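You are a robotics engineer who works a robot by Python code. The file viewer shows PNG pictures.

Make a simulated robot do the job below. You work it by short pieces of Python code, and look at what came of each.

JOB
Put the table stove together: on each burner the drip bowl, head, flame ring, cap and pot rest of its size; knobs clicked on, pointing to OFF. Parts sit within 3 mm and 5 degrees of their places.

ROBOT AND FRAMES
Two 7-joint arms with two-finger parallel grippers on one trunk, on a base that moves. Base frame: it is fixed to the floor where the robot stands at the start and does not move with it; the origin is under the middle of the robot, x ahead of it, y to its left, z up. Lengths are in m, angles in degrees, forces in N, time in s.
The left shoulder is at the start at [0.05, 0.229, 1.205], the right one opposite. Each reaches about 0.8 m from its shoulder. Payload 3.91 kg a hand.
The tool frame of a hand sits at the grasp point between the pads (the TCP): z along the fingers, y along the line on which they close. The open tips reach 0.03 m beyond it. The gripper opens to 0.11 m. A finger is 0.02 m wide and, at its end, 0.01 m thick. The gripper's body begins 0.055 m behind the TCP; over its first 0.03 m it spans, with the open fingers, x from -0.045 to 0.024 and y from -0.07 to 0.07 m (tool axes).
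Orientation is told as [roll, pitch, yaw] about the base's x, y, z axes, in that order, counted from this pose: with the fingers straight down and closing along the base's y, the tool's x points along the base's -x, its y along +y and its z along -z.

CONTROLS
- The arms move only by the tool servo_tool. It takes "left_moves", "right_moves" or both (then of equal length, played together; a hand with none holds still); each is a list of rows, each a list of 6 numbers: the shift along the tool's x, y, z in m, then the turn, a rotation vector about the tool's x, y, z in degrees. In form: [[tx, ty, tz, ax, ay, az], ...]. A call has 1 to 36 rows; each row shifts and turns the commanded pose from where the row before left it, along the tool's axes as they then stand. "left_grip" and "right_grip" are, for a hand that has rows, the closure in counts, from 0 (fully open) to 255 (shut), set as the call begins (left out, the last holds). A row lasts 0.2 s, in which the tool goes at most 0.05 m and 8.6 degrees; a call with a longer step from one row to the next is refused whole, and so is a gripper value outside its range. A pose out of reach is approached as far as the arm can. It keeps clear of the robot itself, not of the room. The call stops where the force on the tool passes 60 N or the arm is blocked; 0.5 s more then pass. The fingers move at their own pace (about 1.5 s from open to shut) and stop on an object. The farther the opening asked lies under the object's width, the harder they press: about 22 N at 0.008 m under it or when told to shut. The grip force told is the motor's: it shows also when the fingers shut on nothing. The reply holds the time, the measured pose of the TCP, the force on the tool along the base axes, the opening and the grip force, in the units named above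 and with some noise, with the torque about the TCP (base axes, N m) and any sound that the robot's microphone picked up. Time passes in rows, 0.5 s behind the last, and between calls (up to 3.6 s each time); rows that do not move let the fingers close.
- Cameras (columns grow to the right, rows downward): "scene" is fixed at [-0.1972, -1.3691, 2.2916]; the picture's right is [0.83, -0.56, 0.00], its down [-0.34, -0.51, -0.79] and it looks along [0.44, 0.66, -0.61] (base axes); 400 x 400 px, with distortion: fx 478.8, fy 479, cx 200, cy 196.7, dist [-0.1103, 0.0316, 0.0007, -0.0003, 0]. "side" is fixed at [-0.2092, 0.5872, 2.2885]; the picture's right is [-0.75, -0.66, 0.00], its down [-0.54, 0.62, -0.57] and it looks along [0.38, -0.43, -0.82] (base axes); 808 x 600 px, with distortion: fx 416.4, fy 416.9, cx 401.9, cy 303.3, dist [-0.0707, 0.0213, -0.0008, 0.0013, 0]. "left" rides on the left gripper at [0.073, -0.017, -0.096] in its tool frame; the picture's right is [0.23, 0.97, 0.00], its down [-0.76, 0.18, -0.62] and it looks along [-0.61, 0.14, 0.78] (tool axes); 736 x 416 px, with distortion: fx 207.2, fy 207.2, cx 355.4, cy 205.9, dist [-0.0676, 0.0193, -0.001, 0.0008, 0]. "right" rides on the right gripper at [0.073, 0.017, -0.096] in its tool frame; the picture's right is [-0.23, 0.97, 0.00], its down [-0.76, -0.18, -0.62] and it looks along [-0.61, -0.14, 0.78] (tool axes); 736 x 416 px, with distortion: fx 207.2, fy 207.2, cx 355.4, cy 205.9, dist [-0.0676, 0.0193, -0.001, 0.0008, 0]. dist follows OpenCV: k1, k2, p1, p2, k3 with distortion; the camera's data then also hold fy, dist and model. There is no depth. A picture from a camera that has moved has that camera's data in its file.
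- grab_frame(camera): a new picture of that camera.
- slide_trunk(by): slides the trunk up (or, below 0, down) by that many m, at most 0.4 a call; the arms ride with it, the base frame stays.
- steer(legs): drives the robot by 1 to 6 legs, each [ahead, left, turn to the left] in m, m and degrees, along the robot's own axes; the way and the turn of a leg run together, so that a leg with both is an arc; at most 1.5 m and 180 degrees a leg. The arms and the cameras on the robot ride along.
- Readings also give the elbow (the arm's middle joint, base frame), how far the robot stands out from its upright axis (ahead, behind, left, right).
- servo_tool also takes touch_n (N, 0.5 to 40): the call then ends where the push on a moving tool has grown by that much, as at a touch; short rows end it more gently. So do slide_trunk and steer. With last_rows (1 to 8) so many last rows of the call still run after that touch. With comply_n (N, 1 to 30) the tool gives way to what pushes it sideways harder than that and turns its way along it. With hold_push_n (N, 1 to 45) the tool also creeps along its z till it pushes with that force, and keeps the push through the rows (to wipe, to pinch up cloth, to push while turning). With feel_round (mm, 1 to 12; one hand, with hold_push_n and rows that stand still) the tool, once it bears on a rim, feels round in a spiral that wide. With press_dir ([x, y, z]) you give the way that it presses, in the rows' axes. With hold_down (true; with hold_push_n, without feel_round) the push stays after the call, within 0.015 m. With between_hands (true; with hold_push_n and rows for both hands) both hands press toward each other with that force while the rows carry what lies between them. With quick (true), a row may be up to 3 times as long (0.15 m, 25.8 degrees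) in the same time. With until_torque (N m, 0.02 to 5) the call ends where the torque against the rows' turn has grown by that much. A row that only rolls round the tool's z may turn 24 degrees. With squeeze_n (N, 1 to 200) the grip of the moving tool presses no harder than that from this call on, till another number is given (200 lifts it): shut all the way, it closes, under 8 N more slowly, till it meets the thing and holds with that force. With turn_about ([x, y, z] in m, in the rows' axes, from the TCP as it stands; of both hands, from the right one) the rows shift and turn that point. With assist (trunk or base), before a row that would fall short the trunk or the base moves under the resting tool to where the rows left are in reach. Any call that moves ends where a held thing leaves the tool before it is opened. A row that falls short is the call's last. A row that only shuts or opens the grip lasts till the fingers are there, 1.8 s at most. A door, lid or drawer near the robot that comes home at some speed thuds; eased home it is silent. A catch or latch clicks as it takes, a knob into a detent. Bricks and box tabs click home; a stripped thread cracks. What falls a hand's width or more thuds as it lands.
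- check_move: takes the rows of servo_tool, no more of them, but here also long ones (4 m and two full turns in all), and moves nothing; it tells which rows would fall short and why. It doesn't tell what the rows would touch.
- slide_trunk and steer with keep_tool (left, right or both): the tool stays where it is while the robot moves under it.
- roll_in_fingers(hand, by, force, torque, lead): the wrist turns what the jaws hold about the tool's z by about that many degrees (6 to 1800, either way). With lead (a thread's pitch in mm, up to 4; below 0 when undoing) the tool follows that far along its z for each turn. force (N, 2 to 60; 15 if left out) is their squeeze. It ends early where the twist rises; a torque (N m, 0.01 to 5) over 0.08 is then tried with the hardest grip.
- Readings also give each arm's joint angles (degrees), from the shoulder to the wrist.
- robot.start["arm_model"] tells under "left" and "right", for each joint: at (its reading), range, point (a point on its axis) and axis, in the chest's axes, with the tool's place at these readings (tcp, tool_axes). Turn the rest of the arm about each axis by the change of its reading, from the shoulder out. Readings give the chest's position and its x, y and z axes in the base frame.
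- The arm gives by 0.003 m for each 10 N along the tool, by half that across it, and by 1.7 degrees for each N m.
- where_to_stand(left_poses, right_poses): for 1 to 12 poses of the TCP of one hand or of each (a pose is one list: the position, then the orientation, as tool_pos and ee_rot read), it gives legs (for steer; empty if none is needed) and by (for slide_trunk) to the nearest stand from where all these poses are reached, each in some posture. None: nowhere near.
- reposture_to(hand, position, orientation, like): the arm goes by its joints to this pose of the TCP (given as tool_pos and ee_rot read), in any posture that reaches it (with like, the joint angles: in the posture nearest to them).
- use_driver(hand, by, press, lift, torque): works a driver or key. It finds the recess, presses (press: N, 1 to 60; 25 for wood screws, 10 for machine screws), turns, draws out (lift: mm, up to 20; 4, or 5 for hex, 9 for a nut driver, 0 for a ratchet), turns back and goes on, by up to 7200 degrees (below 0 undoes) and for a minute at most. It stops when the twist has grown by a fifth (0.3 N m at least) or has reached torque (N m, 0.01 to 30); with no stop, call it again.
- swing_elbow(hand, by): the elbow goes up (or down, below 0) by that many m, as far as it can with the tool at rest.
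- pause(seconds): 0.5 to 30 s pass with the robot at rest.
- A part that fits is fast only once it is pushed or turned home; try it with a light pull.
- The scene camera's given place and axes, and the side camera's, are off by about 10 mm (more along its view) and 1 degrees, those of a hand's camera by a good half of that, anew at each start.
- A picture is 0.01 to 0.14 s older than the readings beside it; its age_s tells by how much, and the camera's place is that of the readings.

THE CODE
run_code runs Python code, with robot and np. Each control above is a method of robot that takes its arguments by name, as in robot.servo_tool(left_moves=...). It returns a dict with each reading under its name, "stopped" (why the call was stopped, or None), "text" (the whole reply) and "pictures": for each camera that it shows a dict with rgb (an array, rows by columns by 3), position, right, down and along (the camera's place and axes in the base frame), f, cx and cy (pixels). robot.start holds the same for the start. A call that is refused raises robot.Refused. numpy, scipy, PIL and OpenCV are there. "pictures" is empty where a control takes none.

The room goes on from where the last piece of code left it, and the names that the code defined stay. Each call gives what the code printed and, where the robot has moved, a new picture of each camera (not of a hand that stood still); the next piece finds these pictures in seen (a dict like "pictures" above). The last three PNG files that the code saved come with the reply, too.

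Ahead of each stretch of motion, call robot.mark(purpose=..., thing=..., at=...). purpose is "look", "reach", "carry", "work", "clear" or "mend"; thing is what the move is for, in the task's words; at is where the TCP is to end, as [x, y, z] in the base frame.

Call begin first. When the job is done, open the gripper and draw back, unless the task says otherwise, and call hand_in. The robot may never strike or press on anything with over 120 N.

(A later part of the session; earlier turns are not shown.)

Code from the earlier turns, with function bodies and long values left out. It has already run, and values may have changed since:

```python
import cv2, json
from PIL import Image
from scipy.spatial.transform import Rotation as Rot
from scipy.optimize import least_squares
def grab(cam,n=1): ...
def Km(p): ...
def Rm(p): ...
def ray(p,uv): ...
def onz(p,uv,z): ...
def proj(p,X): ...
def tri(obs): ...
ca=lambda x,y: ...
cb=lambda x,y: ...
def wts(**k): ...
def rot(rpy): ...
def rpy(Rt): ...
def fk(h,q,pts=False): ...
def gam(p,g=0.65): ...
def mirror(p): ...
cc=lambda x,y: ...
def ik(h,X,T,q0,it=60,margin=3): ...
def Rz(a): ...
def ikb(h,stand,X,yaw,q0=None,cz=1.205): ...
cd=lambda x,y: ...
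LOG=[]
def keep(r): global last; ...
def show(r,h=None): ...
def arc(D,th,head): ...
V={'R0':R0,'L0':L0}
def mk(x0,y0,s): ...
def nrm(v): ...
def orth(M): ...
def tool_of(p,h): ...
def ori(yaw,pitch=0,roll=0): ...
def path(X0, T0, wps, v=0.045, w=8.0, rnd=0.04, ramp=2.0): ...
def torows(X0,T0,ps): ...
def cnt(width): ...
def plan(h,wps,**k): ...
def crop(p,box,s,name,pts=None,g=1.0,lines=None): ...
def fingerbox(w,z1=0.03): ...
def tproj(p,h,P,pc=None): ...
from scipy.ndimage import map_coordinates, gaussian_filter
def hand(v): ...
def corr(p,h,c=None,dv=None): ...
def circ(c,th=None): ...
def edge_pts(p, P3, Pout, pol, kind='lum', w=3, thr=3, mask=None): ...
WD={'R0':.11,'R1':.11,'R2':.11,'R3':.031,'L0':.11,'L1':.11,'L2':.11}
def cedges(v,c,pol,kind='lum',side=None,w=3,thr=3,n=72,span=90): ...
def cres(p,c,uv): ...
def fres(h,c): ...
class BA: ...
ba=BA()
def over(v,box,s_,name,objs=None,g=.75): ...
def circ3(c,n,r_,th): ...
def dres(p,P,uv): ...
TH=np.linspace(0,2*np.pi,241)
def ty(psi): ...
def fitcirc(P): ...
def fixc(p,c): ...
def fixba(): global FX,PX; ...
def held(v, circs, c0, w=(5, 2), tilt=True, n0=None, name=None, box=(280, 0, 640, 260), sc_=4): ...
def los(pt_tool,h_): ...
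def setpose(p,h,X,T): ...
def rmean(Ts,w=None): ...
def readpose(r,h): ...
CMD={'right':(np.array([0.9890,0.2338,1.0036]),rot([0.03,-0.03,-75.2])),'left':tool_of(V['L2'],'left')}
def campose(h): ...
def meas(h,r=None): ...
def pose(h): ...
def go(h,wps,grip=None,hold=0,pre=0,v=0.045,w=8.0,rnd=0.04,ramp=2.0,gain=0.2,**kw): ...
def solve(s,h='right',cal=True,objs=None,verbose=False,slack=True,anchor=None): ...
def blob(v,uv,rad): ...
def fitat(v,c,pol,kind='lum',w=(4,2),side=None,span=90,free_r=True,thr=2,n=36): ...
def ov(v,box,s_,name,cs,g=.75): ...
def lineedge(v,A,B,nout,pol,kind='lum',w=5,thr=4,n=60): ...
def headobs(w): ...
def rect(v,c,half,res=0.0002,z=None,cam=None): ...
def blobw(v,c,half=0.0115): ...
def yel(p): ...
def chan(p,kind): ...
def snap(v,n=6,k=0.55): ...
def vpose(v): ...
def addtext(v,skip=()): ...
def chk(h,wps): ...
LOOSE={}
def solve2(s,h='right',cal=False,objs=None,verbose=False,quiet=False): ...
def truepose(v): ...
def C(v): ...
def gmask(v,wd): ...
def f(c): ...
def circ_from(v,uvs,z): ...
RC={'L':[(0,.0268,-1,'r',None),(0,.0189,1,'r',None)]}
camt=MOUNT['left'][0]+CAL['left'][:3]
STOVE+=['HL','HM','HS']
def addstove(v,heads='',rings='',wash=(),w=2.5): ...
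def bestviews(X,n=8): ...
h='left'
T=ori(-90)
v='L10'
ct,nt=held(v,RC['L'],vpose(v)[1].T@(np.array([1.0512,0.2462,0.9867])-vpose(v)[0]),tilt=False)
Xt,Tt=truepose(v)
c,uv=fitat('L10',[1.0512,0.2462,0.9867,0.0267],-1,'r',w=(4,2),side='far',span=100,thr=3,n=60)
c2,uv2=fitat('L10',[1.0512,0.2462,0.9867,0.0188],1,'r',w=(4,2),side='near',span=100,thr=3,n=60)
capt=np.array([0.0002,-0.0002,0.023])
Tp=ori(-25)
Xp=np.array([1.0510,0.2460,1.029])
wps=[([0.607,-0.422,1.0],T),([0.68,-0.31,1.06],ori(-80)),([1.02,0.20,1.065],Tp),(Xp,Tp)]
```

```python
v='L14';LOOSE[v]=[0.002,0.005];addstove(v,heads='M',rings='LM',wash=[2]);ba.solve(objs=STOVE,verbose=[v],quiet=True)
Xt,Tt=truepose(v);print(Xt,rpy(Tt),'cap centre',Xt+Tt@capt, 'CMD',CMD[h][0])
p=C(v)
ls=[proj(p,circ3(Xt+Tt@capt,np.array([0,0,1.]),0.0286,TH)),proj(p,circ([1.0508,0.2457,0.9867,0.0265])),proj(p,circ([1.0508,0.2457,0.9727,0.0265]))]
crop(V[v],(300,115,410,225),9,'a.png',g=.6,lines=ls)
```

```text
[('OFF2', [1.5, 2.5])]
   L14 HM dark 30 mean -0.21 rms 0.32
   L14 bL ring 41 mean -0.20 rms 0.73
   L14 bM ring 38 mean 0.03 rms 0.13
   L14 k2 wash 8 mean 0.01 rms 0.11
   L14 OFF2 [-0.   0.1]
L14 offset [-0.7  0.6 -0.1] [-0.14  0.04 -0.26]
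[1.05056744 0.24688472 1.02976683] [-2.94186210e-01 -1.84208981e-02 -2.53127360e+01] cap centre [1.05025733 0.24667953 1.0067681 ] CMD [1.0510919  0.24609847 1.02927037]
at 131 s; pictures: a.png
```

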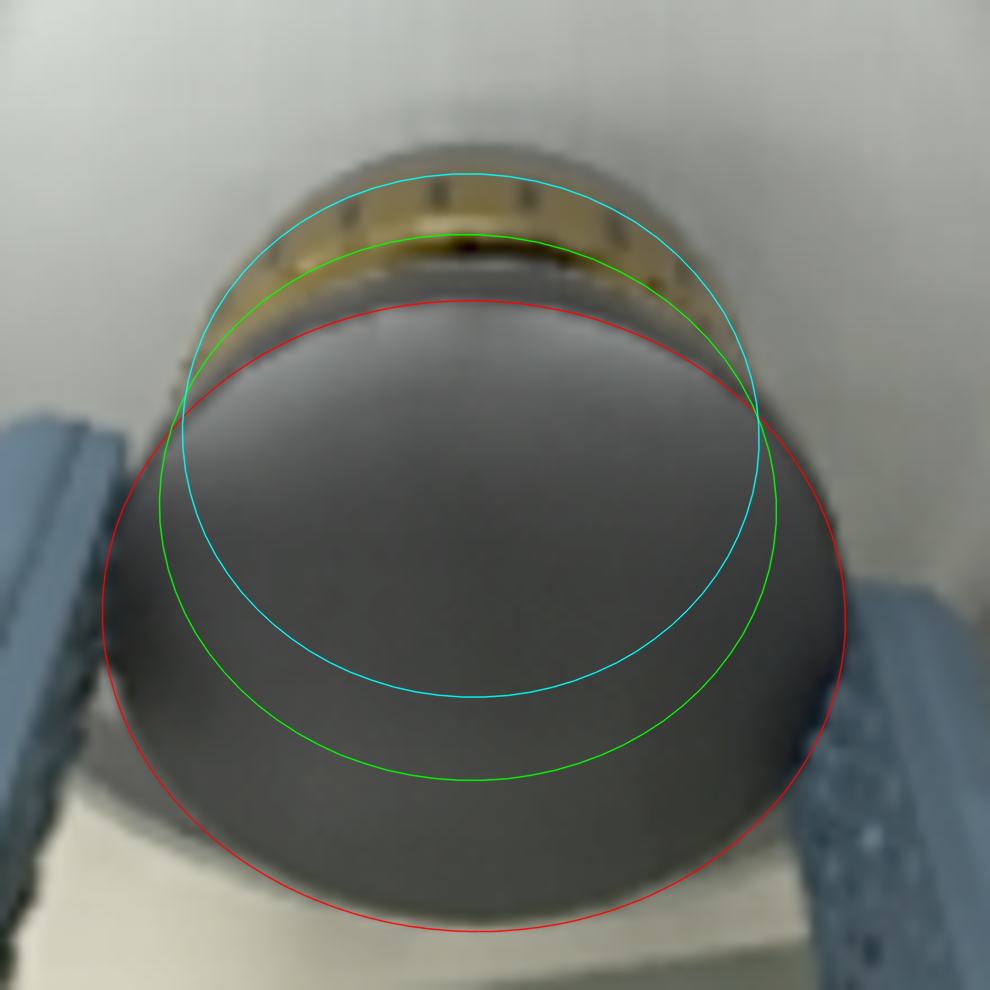

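```python
X0,T0=pose(h);d=np.array([0.0004,-0.0008,0])
go(h,[(X0+d+[0,0,-0.003],None),(X0+d+[0,0,-0.023],None)],v=0.004,ramp=0,rnd=0.001,touch_n=5)
snap('L15',8)
v='L15';LOOSE[v]=[0.002,0.005];addstove(v,heads='M',rings='LM',wash=[]);ba.solve(objs=STOVE,verbose=[v],quiet=True)
Xt,Tt=truepose(v);print(Xt,rpy(Tt),'cap centre',Xt+Tt@capt, 'CMD',CMD[h][0])
p=C(v)
ls=[proj(p,circ3(Xt+Tt@capt,np.array([0,0,1.]),0.0286,TH)),proj(p,circ([1.0508,0.2457,0.9867,0.0265])),proj(p,circ([1.0508,0.2457,0.9727,0.0265]))]
crop(V[v],(300,115,410,225),9,'a.png',g=.6,lines=ls)
```

```text
t132.5 6rows cmd [1.0515 0.2453 1.017 ] [ -0.   0. -25.] meas-cmd [-0. -0. -0.] [-0.1  0.1 -0.2] F [0.0, -0.2, 0.5] M [0.02, -0.06, -0.03] w 0.0564 gf 22.1 
    q [102.2, 94.4, -95.6, 26.0, 83.9, -92.1, -25.7] chest [0.2334, 0.0644, 1.2007]
    ["stopped in row 5 (left hand): the force on the tool changed by as much as was asked; the commanded pose now lies on the row's line, as far along as the tool got"]
[('OFF2', [0.5, 3.1])]
   L15 HM dark 28 mean -0.19 rms 0.30
   L15 bL ring 41 mean -0.34 rms 0.99
   L15 bM ring 32 mean 0.03 rms 0.11
   L15 OFF2 [ 0.  -0.1]
L15 offset [-1.  -0.1 -1.5] [-0.14 -0.04 -0.22]
[1.0504165  0.24517328 1.01550009] [ -0.23910383  -0.1028184  -25.33144361] cap centre [1.0501464  0.24497367 0.9925008 ] CMD [1.0514919  0.24529847 1.01698324]
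at 133 s; pictures: scene, left, side, a.png
```

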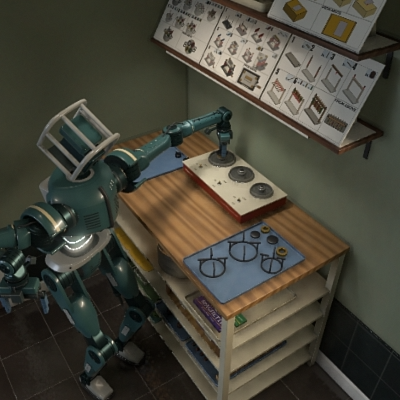

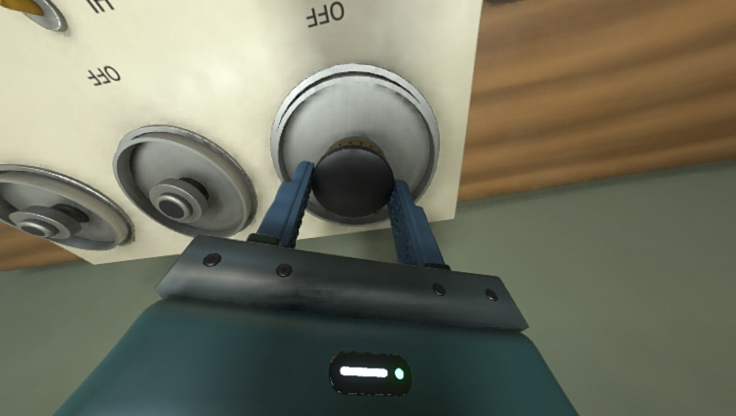

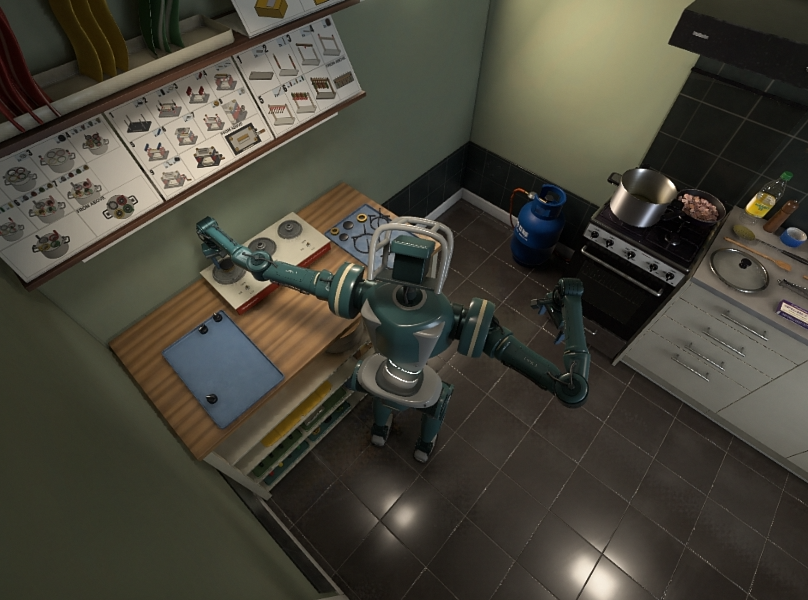

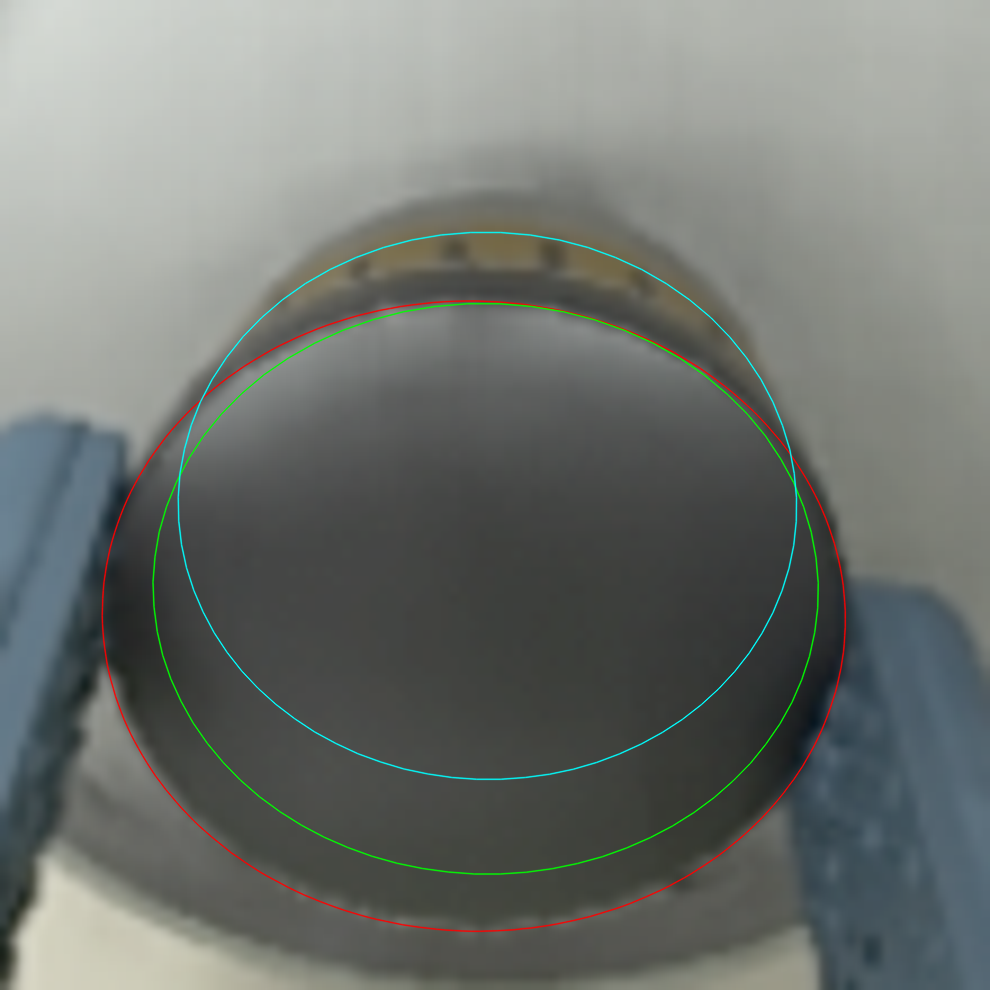

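```python
crop(V['L4'],(390,0,620,110),6,'a.png',g=.65)
crop(V['R20'],(225,265,325,335),12,'b.png',g=.65)
sc=grab('scene',10)
crop(sc,(180,215,310,305),10,'c.png',g=.7)
```

```text
at 133 s; pictures: a.png, b.png, c.png
```

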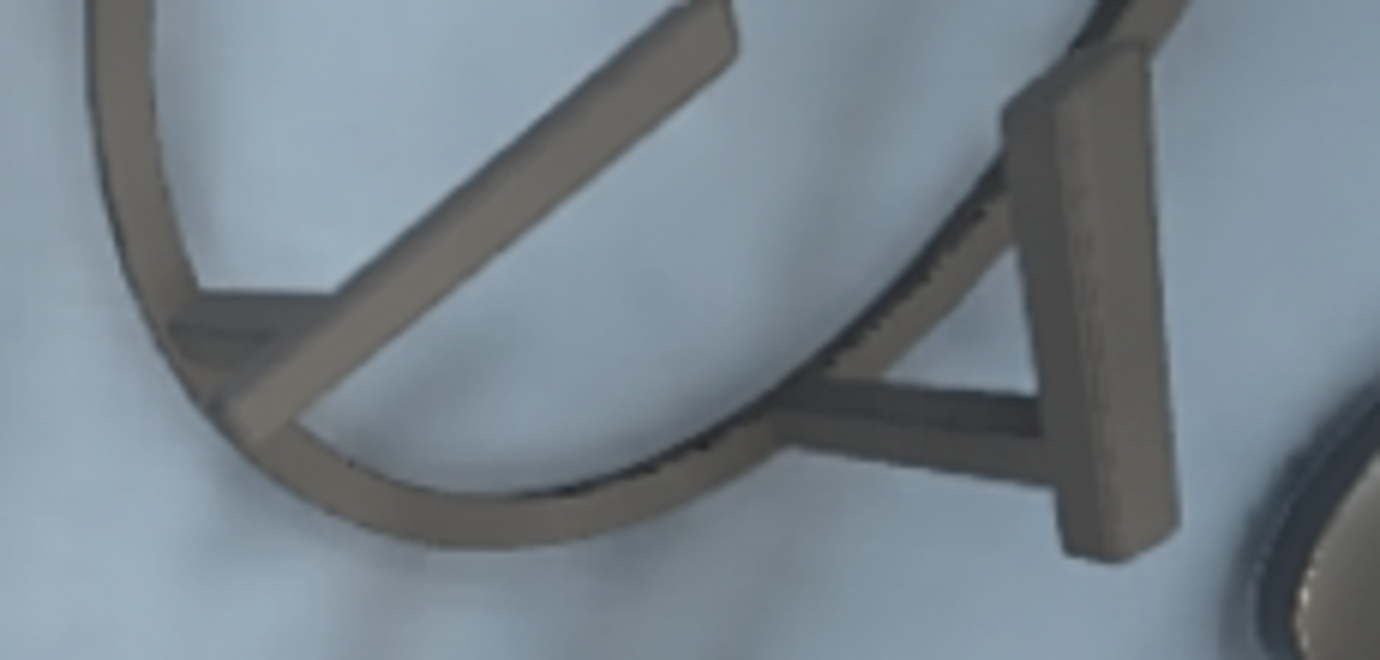

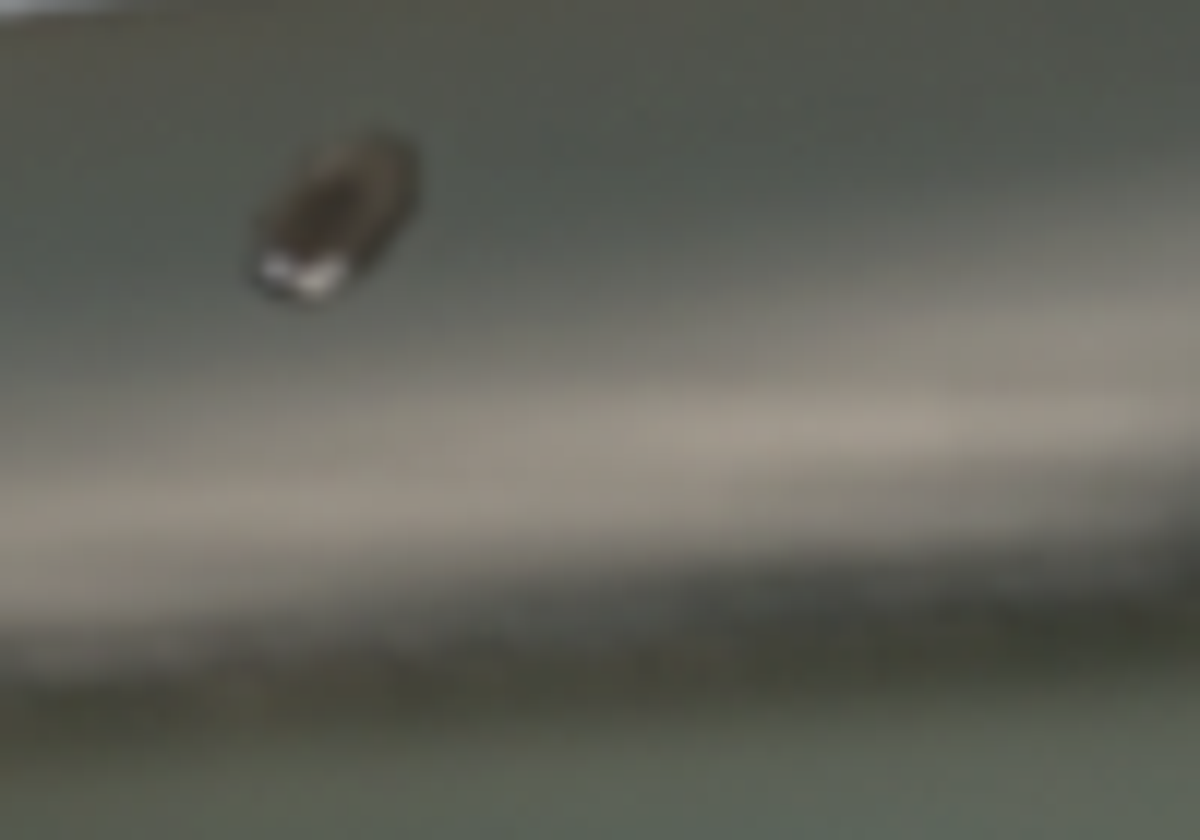

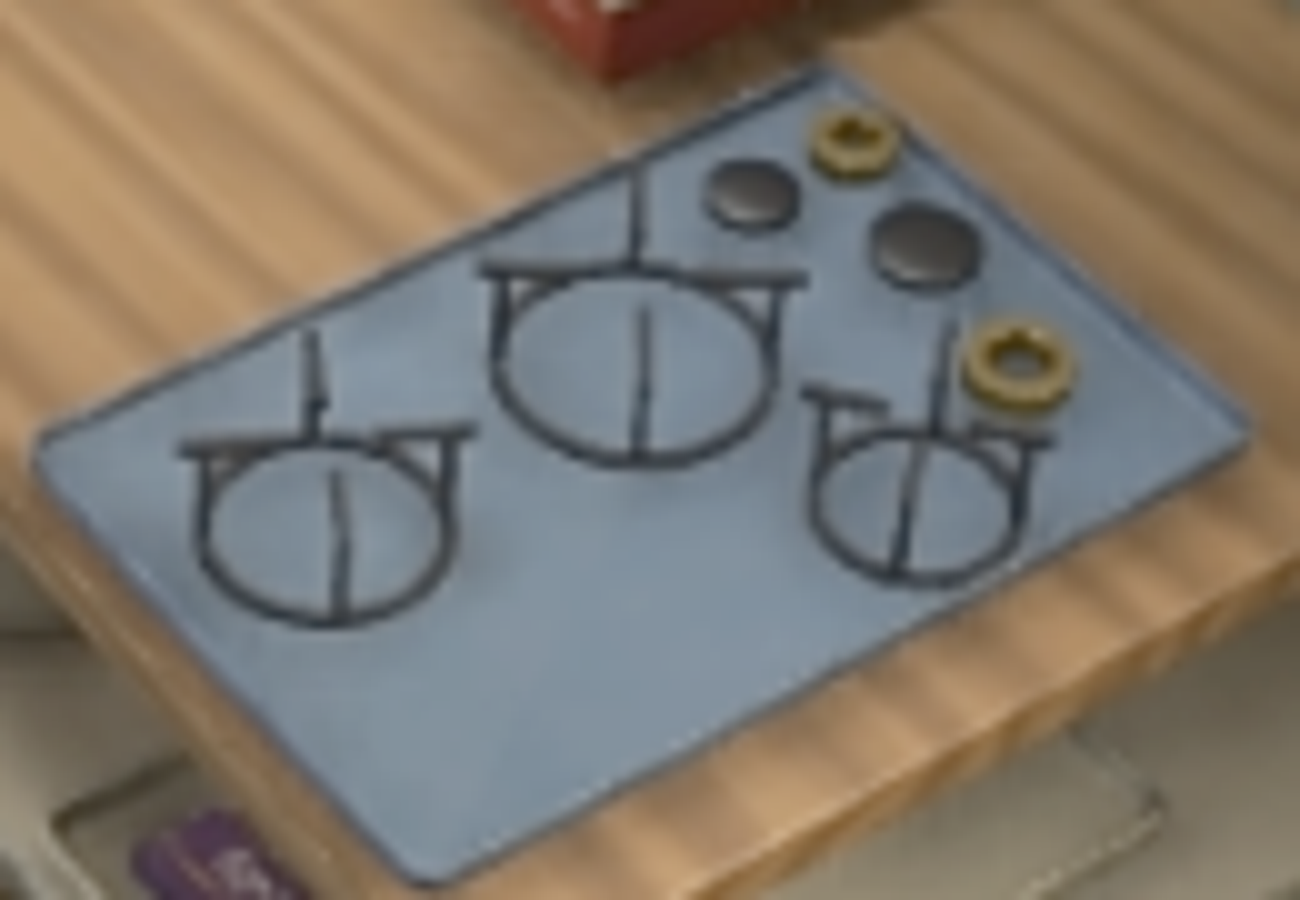

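```python
from scipy.ndimage import grey_closing
def restparts(g):
    # g: dict Ro,Ri,hr,H,bw,bh,r0,r1,pw ; object frame: origin at bottom centre, bar 0 along +x
    P=[];n=48;th=np.linspace(0,2*np.pi,n+1)
    for a,b in zip(th[:-1],th[1:]):
        P.append(np.array([[r*np.cos(t),r*np.sin(t),z] for r in(g['Ri'],g['Ro']) for t in(a,b) for z in(0,g['hr'])]))
    rm=(g['Ri']+g['Ro'])/2
    for k in range(4):
        R=Rz(90*k)
        P.append(np.array([[x,y,z] for x in(g['r0'],g['r1']) for y in(-g['bw']/2,g['bw']/2) for z in(g['H']-g['bh'],g['H'])])@R.T)
        P.append(np.array([[x,y,z] for x in(rm-g['pw']/2,rm+g['pw']/2) for y in(-g['bw']/2,g['bw']/2) for z in(0,g['H']-g['bh'])])@R.T)
    return np.array(P)
def rendermask(p,parts,box,S=4):
    W=(box[2]-box[0])*S;H=(box[3]-box[1])*S;im=np.zeros((H,W),np.uint8)
    c=(parts.reshape(-1,3)-p['position'])@Rm(p);ok=((c[:,2]>0.02)&(np.hypot(c[:,0],c[:,1])<2.6*c[:,2])).reshape(len(parts),-1).all(1)
    U=((proj(p,parts.reshape(-1,3))-box[:2]+.5)*S-.5).reshape(len(parts),-1,2)
    for u,o in zip(U,ok):
        if not o:continue
        hull=cv2.convexHull(np.round(u*16).astype(np.int32))
        cv2.fillConvexPoly(im,hull,255,cv2.LINE_8,4)
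    return im
def restworld(g,c,R): return restparts(g)@R.T+np.array(c)
def restov(v,g,c,R,box,s,name,gam=.65,cam=None):
    im=crop(V[v],box,s,None,g=gam);m=rendermask(cam or C(v),restworld(g,c,R),box,s)
    e=(m>0)&~(cv2.erode(m,np.ones((3,3),np.uint8))>0);im[e]=(255,0,0);Image.fromarray(im).save(name)
m=mk(390,0,6)
for z in (0.930,0.936):
    print(z,onz(C('L4'),[m(*q) for q in [(228,410),(255,447),(738,52),(1057,97),(1147,45),(1112,563),(1178,523)]],z).round(4)[:,:2].tolist())
print(circ_from('L4',[m(*q) for q in [(95,50),(110,200),(170,340),(330,510),(480,548),(640,525),(900,355),(1180,10)]],0.885))
GL=dict(Ro=0.0606,Ri=0.0546,hr=0.004,H=0.055,bw=0.006,bh=0.007,r0=0.016,r1=0.068,pw=0.006)
restov('L4',GL,[0.772,-0.286,0.881],Rz(-34),(390,0,620,110),6,'a.png')
restov('L11',GL,[0.772,-0.286,0.881],Rz(-34),(520,0,736,130),6,'b.png')
```

```text
0.93 [[0.7333, -0.3412], [0.7373, -0.3435], [0.7656, -0.306], [0.795, -0.3023], [0.7996, -0.2983], [0.8324, -0.3307], [0.8359, -0.3261]]
0.936 [[0.7315, -0.3413], [0.7353, -0.3435], [0.7624, -0.3075], [0.7906, -0.304], [0.795, -0.3001], [0.8264, -0.3312], [0.8298, -0.3267]]
[np.float64(0.7740430085175911), np.float64(-0.2878697873687468), 0.885, np.float64(0.06118481464106806)]
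at 133 s; pictures: a.png, b.png
```

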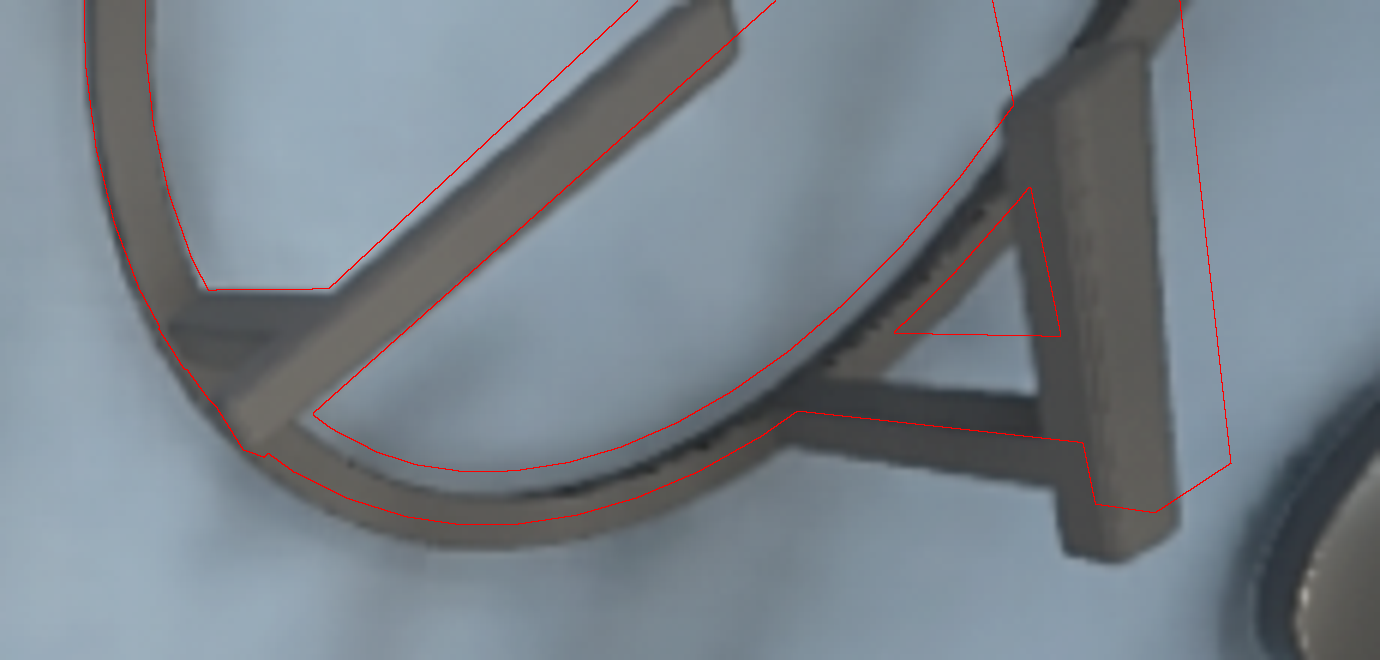

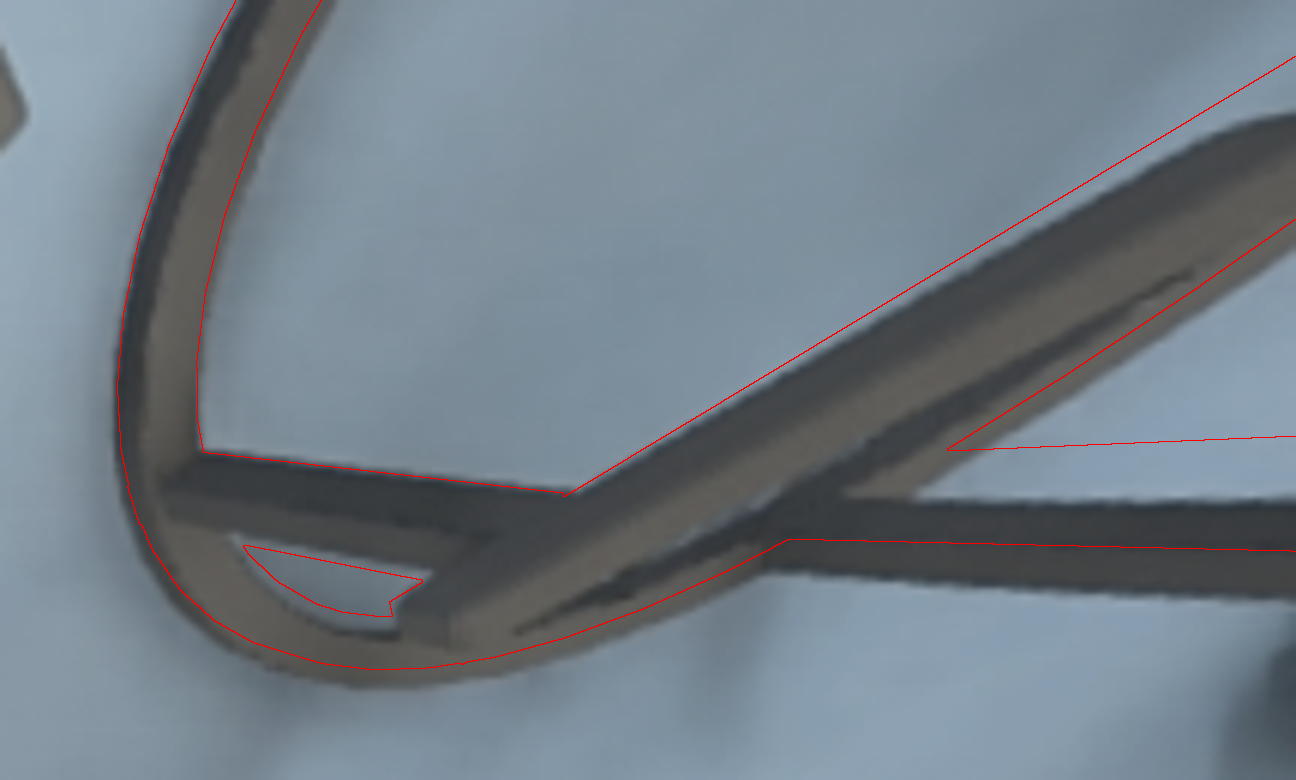

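```python
def restedges(g):
    P=[];D=[];th=np.linspace(0,2*np.pi,120,endpoint=False)
    for r in(g['Ri'],g['Ro']):
        for z in(0,g['hr']):
            P.append(np.c_[r*np.cos(th),r*np.sin(th),np.full(len(th),z)]);D.append(np.c_[-np.sin(th),np.cos(th),0*th])
    rm=(g['Ri']+g['Ro'])/2
    for k in range(4):
        R=Rz(90*k)
        for B,ns in (([(g['r0'],g['r1']),(-g['bw']/2,g['bw']/2),(g['H']-g['bh'],g['H'])],(12,2,2)),([(rm-g['pw']/2,rm+g['pw']/2),(-g['bw']/2,g['bw']/2),(g['hr'],g['H']-g['bh'])],(0,0,10))):
            for ax in range(3):
                if not ns[ax]:continue
                o=[a for a in range(3) if a!=ax];t=np.linspace(0,1,ns[ax]+2)[1:-1]
                for a in B[o[0]]:
                    for b in B[o[1]]:
                        q=np.zeros((len(t),3));q[:,ax]=B[ax][0]+t*(B[ax][1]-B[ax][0]);q[:,o[0]]=a;q[:,o[1]]=b
                        P.append(q@R.T);D.append(np.tile(R[:,ax],(len(t),1)))
    return np.vstack(P),np.vstack(D)
def silpts(v,parts,P,D,w,kind,pol,thr,cam=None,extra=None):
    p=cam or C(v);S=4;box=(0,0,736,416);m=rendermask(p,parts,box,S)>0
    c=(P-p['position'])@Rm(p);ok=(c[:,2]>0.02)&(np.hypot(c[:,0],c[:,1])<2.2*c[:,2])
    u=proj(p,P);t=proj(p,P+1e-4*D)-u;t/=np.linalg.norm(t,axis=1)[:,None]+1e-12;n=np.c_[t[:,1],-t[:,0]]
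    ok&=(u[:,0]>w+3)&(u[:,0]<732-w)&(u[:,1]>w+3)&(u[:,1]<412-w)
    def at(q):
        q=np.clip(np.round((q+.5)*S-.5).astype(int),0,[736*S-1,416*S-1]);return m[q[:,1],q[:,0]]
    a=at(u+0.6*n)|at(u+2.5*n);b=at(u-0.6*n)|at(u-2.5*n);ok&=a^b;n[a]*=-1
    gm=gmask(v,WD[v]);ui=np.clip(np.round(u).astype(int),0,[735,415]);ok&=~gm[ui[:,1],ui[:,0]]
    if extra is not None: ok&=extra(P,u)
    I=gaussian_filter(chan(p,kind),0.5);s=np.arange(-w-.5,w+.51,0.125);out=[]
    for i in np.where(ok)[0]:
        q=u[i]+s[:,None]*n[i];f=map_coordinates(I,[q[:,1],q[:,0]],order=3,prefilter=False)
        g=(f[8:]-f[:-8]);g=g*pol if pol else np.abs(g);k=np.argmax(g)
        if 0<k<len(g)-1 and g[k]>thr:
            d=0.5*(g[k-1]-g[k+1])/(g[k-1]-2*g[k]+g[k+1]-1e-9);out.append((i,*(u[i]+n[i]*(s[4+k]+d*.125)),*n[i]))
    return np.array(out).reshape(-1,5)
def fitrest(views,g,c,R,free=(),tilt=False,ws=(5,3,2),kind='lum',pol=1,thr=6,zsig=0.0005,camsig=0.0007,bias=None,extra=None,quiet=False):
    g=dict(g);c=np.array(c,float);nv=len(views);nf=len(free)
    x=np.r_[c,0,0,0,[g[k] for k in free],np.zeros(3*nv),0 if bias is None else bias];x0=x.copy()
    def un(x):
        gg=dict(g);gg.update(zip(free,x[6:6+nf]));return gg,x[:3],Rot.from_rotvec(x[3:6]).as_matrix()@R,x[6+nf:-1].reshape(nv,3)
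    for w in ws:
        gg,cc,RR,dv=un(x);P,D=restedges(gg)
        E=[silpts(v,restworld(gg,cc+d,RR),P@RR.T+cc+d,D@RR.T,w,kind,pol,thr,extra=extra) for v,d in zip(views,dv)]
        cams=[C(v) for v in views]
        def f(x):
            gg,cc,RR,dv=un(x);P=restedges(gg)[0]@RR.T+cc;r=[]
            for p,e,d in zip(cams,E,dv):
                if len(e)>1:r.append(((proj(p,P[e[:,0].astype(int)]+d)-e[:,1:3])*e[:,3:5]).sum(1)+x[-1])
            return np.concatenate(r+[dv.ravel()/(camsig if nv>1 else 1e-6)*.3,[(x[2]-x0[2])/zsig*.3],x[3:5]/(0.2 if tilt else 1e-5)*.3,(x[6:6+nf]-x0[6:6+nf])/0.003*.3,[(x[-1]-x0[-1])/(0.3 if bias is None else 1e-4)*.3]])
        xs=np.r_[[1e-3]*3,[1e-2]*3,[1e-3]*(nf+3*nv),0.3]
        s=least_squares(f,x,x_scale=xs,loss='soft_l1' if w>3 else 'cauchy',f_scale=0.4);x=s.x
    gg,cc,RR,dv=un(x)
    if not quiet:print('c',cc.round(4),'rpy',Rot.from_matrix(RR).as_euler('xyz',degrees=True).round(2),{k:round(gg[k],4) for k in free},'n',[len(e) for e in E],'med',np.median(np.abs(s.fun)).round(2),'bias',x[-1].round(2),'dv',(dv*1e3).round(1).tolist())
    return gg,cc,RR
GL.update(r0=0.026,r1=0.07,H=0.053)
GL,cL,RL=fitrest(['L4','L11','L12','L5'],GL,[0.774,-0.2875,0.881],Rz(-36.5),free=('Ro','Ri','hr','H','bw','bh','r0','r1','pw'),ws=(6,4,3,2))
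restov('L4',GL,cL,RL,(390,0,620,110),6,'a.png')
restov('L11',GL,cL,RL,(520,0,736,130),6,'b.png')
restov('L3',GL,cL,RL,(380,100,500,190),10,'c.png')
```

```text
c [ 0.7739 -0.2878  0.881 ] rpy [  0.     0.   -37.07] {'Ro': np.float64(0.0615), 'Ri': np.float64(0.0545), 'hr': np.float64(0.0045), 'H': np.float64(0.0561), 'bw': np.float64(0.0057), 'bh': np.float64(0.0065), 'r0': np.float64(0.0225), 'r1': np.float64(0.0686), 'pw': np.float64(0.0044)} n [169, 116, 72, 99] med 0.12 bias -0.11 dv [[0.1, -0.3, -0.5], [-0.8, 0.4, 0.6], [0.3, 0.2, -0.1], [0.1, -0.3, -0.1]]
at 133 s; pictures: a.png, b.png, c.png
```

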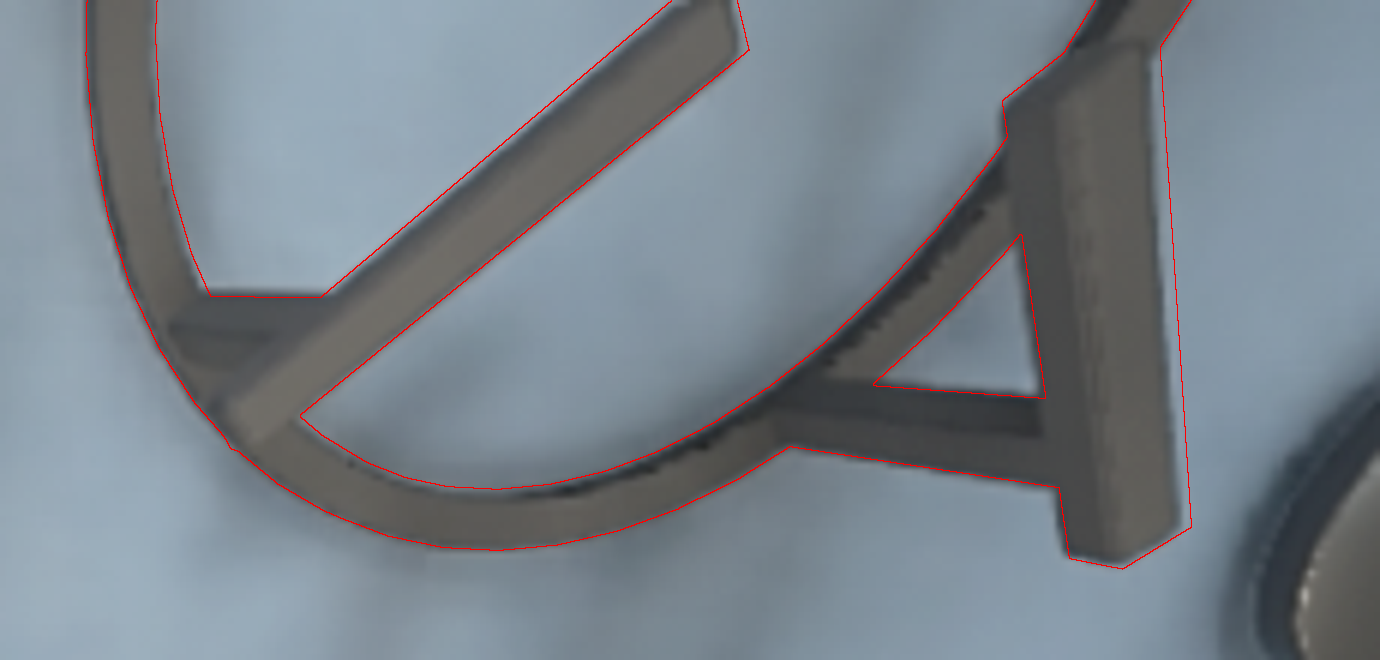

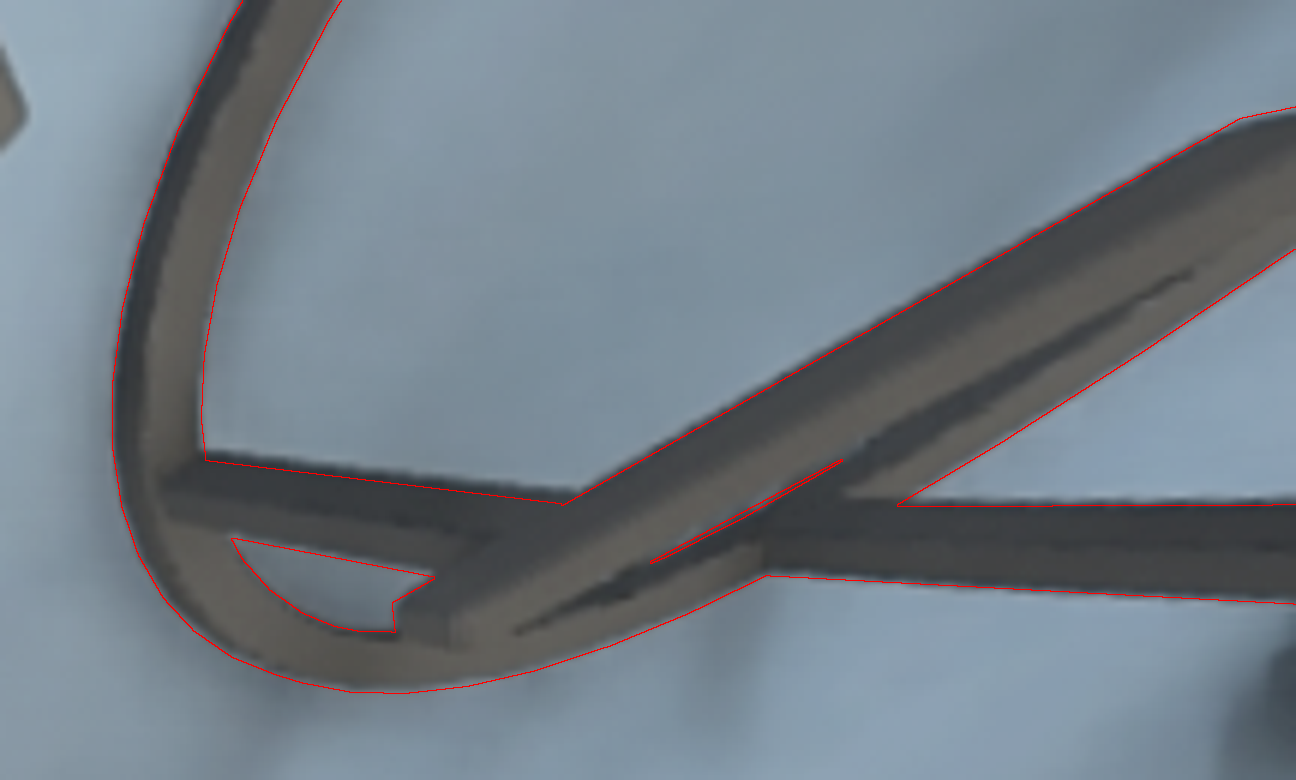

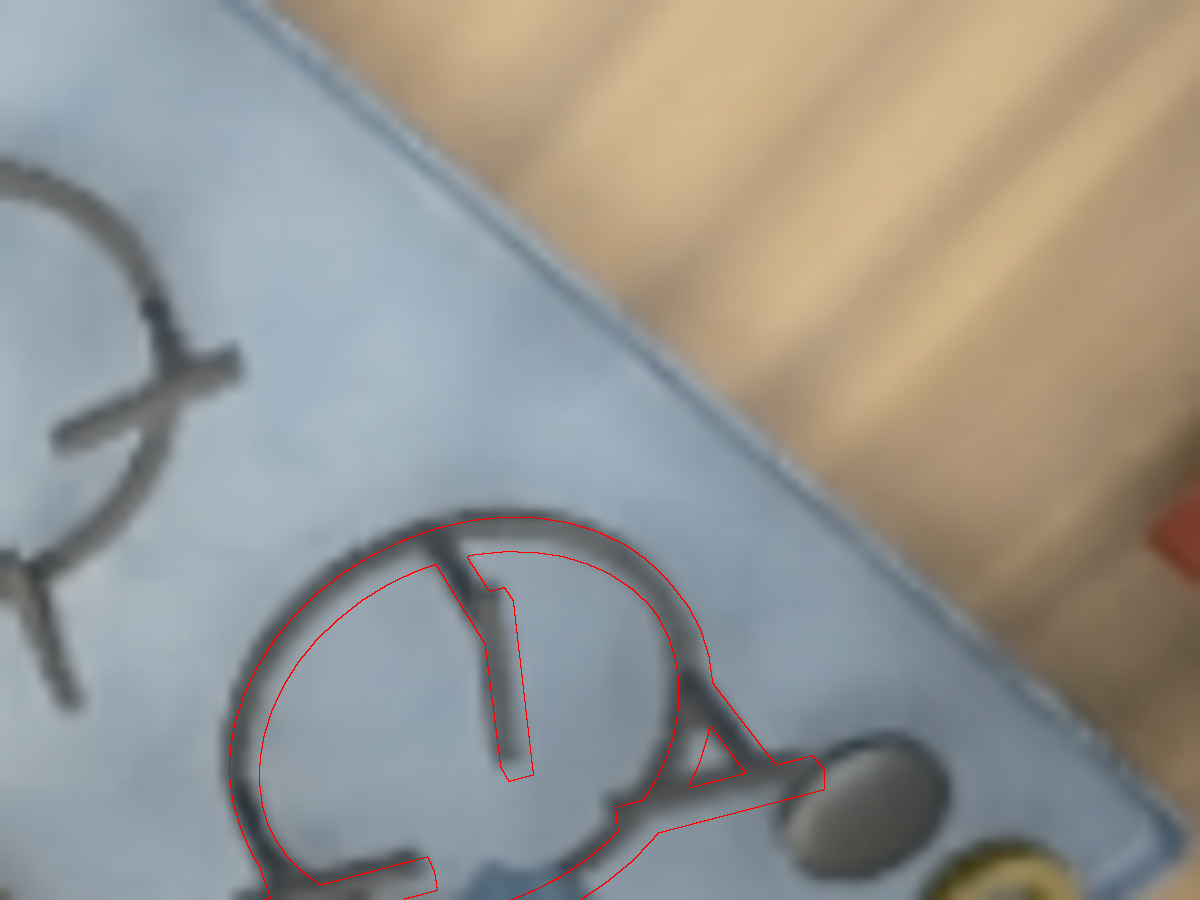

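```python
X0,T0=pose(h)
robot.mark(purpose='clear',thing='large cap',at=(X0+[0,0,.045]).tolist())
go(h,[(X0+[0,0,.045],None)],grip=cnt(0.068),pre=2,ramp=1.5)
snap('L16',8)
def dirv(a):return np.array([np.cos(np.radians(a)),np.sin(np.radians(a)),0])
psi=-37.1;Tg=ori(psi);rmid=(GL['r0']+GL['r1'])/2
Xg=cL+rmid*dirv(psi-90);Xg[2]=0.959;print(Xg)
crop(V['L16'],(280,50,450,220),6,'a.png',g=.7)
print(chk(h,[(Xg+[0.01,0.02,0.09],Tg),(Xg+[0,0,0.04],Tg),(Xg,Tg),(Xg+[0,0,.15],Tg),([1.0497,0.2007,1.10],ori(-1.85)),([1.0497,0.2007,1.03],ori(-1.85))]))
```

```text
t134.1 5rows cmd [1.0515 0.2454 1.062 ] [ -0.1  -0.  -25. ] meas-cmd [0.1 0.3 0.2] [-0.3  0.1 -0.2] F [0.4, -0.4, -0.2] M [-0.01, 0.03, -0.01] w 0.0682 gf 0.0 
    q [107.6, 91.3, -78.1, 22.1, 62.6, -100.4, -29.0] chest [0.2335, 0.0645, 1.2008]
[ 0.74640046 -0.32409975  0.959     ]
every row is in reach
at 134 s; pictures: scene, left, side, a.png
```

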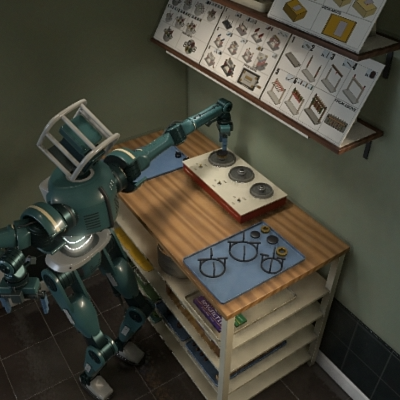

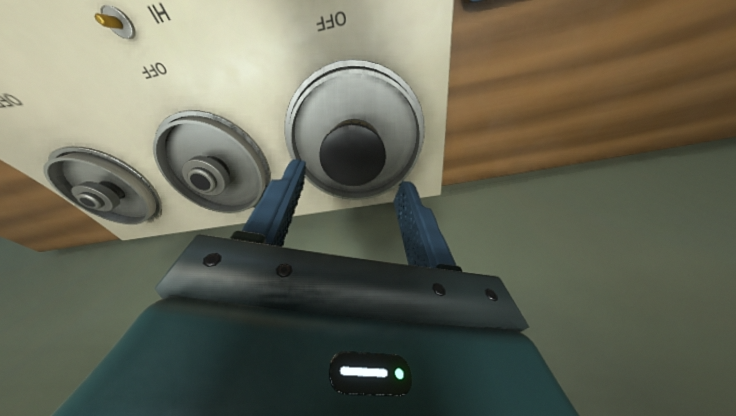

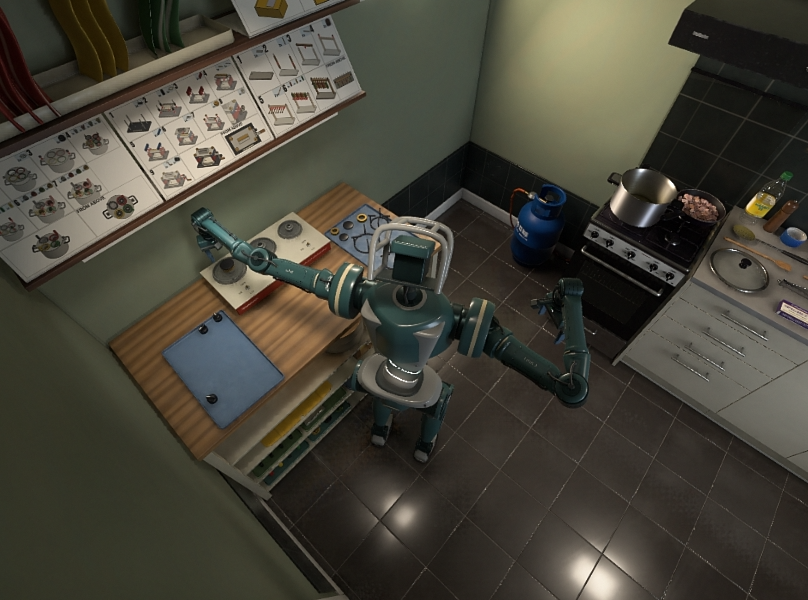

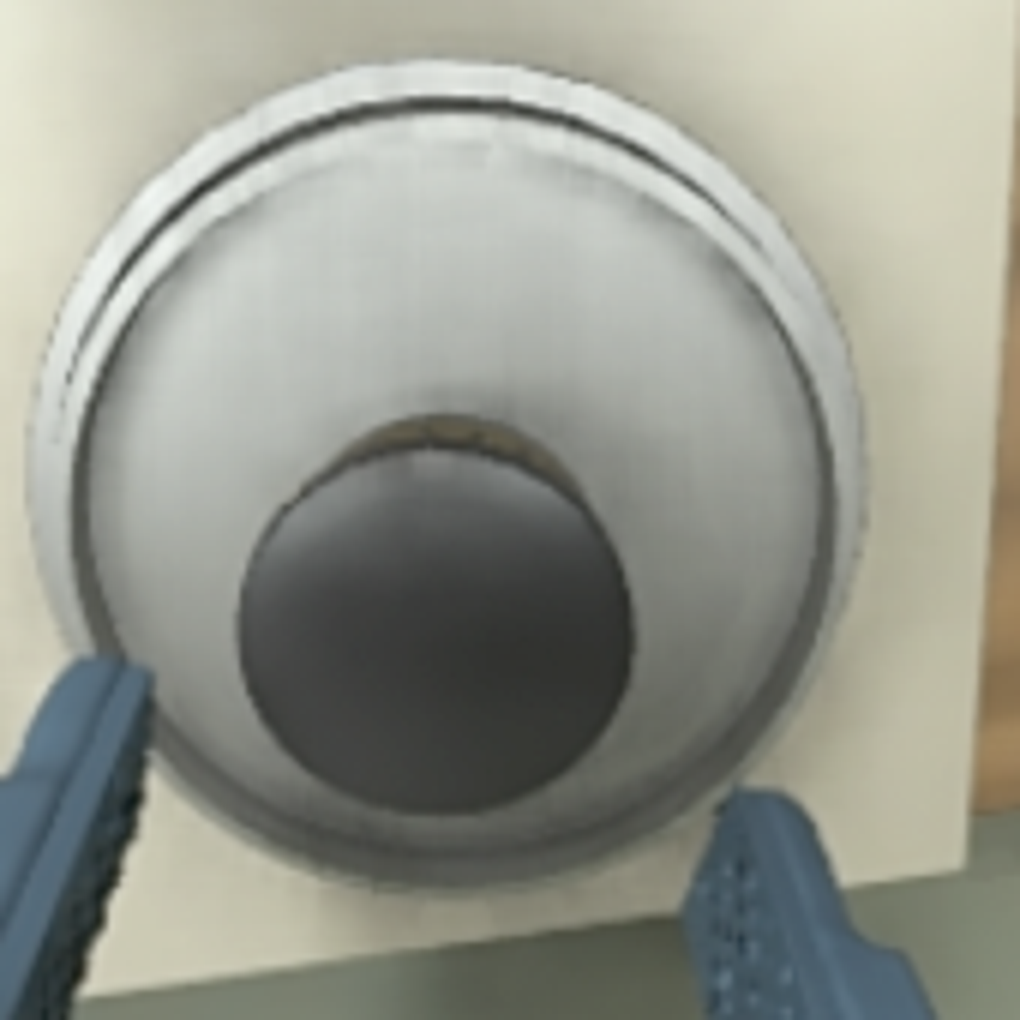

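```python
v='L16';LOOSE[v]=[0.002,0.005];addstove(v,heads='M',rings='LM',wash=[2]);ba.solve(objs=STOVE,verbose=[v],quiet=True)
for z in (0.991,0.993):
    c,uv=fitat(v,[1.0505,0.2452,z,0.0286],1,'lum',w=(3,2),side='far',span=125,thr=3,n=60)
print([ (k,ba.c('bL',k.split('.')[1]).round(4)) for k in ba.par if k.startswith('bL.') and k.endswith('.r')])
robot.mark(purpose='reach',thing='large pot rest',at=Xg.tolist())
go(h,[(Xg+[0.015,0.028,0.09],Tg),(Xg+[0,0,0.036],Tg)])
snap('L17',8)
g2,c2,R2=fitrest(['L17'],GL,cL,RL,ws=(5,3,2))
restov('L17',GL,c2,R2,(300,40,560,250),5,'a.png')
```

```text
[('OFF2', [-0.7, 1.5])]
   L16 HM dark 30 mean -0.03 rms 0.19
   L16 bL ring 37 mean -0.08 rms 0.42
   L16 bM ring 33 mean -0.02 rms 0.15
   L16 k2 wash 18 mean 0.01 rms 0.07
   L16 OFF2 [-0.2 -0. ]
L16 offset [ 0.   0.4 -1.4] [-0.09 -0.02 -0.32]
circle [1.0505 0.245  0.991  0.0291] 41 med res 0.08
circle [1.0496 0.2452 0.993  0.0287] 41 med res 0.08
[('bL.top.r', array([1.0513, 0.246 , 0.9619, 0.012 ])), ('bL.ring.r', array([1.0513, 0.246 , 0.9466, 0.0728]))]
t137.9 17rows cmd [ 0.7464 -0.3243  0.9943] [  0.    0.  -37.1] meas-cmd [ 0.1 -1.  -3.6] [ 0.2  0.  -0. ] F [0.2, 0.2, 0.4] M [0.01, -0.02, 0.02] w 0.0682 gf 0.1 
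    q [92.6, 47.1, -97.9, 73.6, 93.4, -84.9, 57.0] chest [0.2335, 0.0643, 1.2005]
c [ 0.7745 -0.2879  0.881 ] rpy [ -0.     0.   -37.16] {} n [334] med 0.18 bias -0.05 dv [[0.0, 0.0, 0.0]]
at 138 s; pictures: scene, left, side, a.png
```

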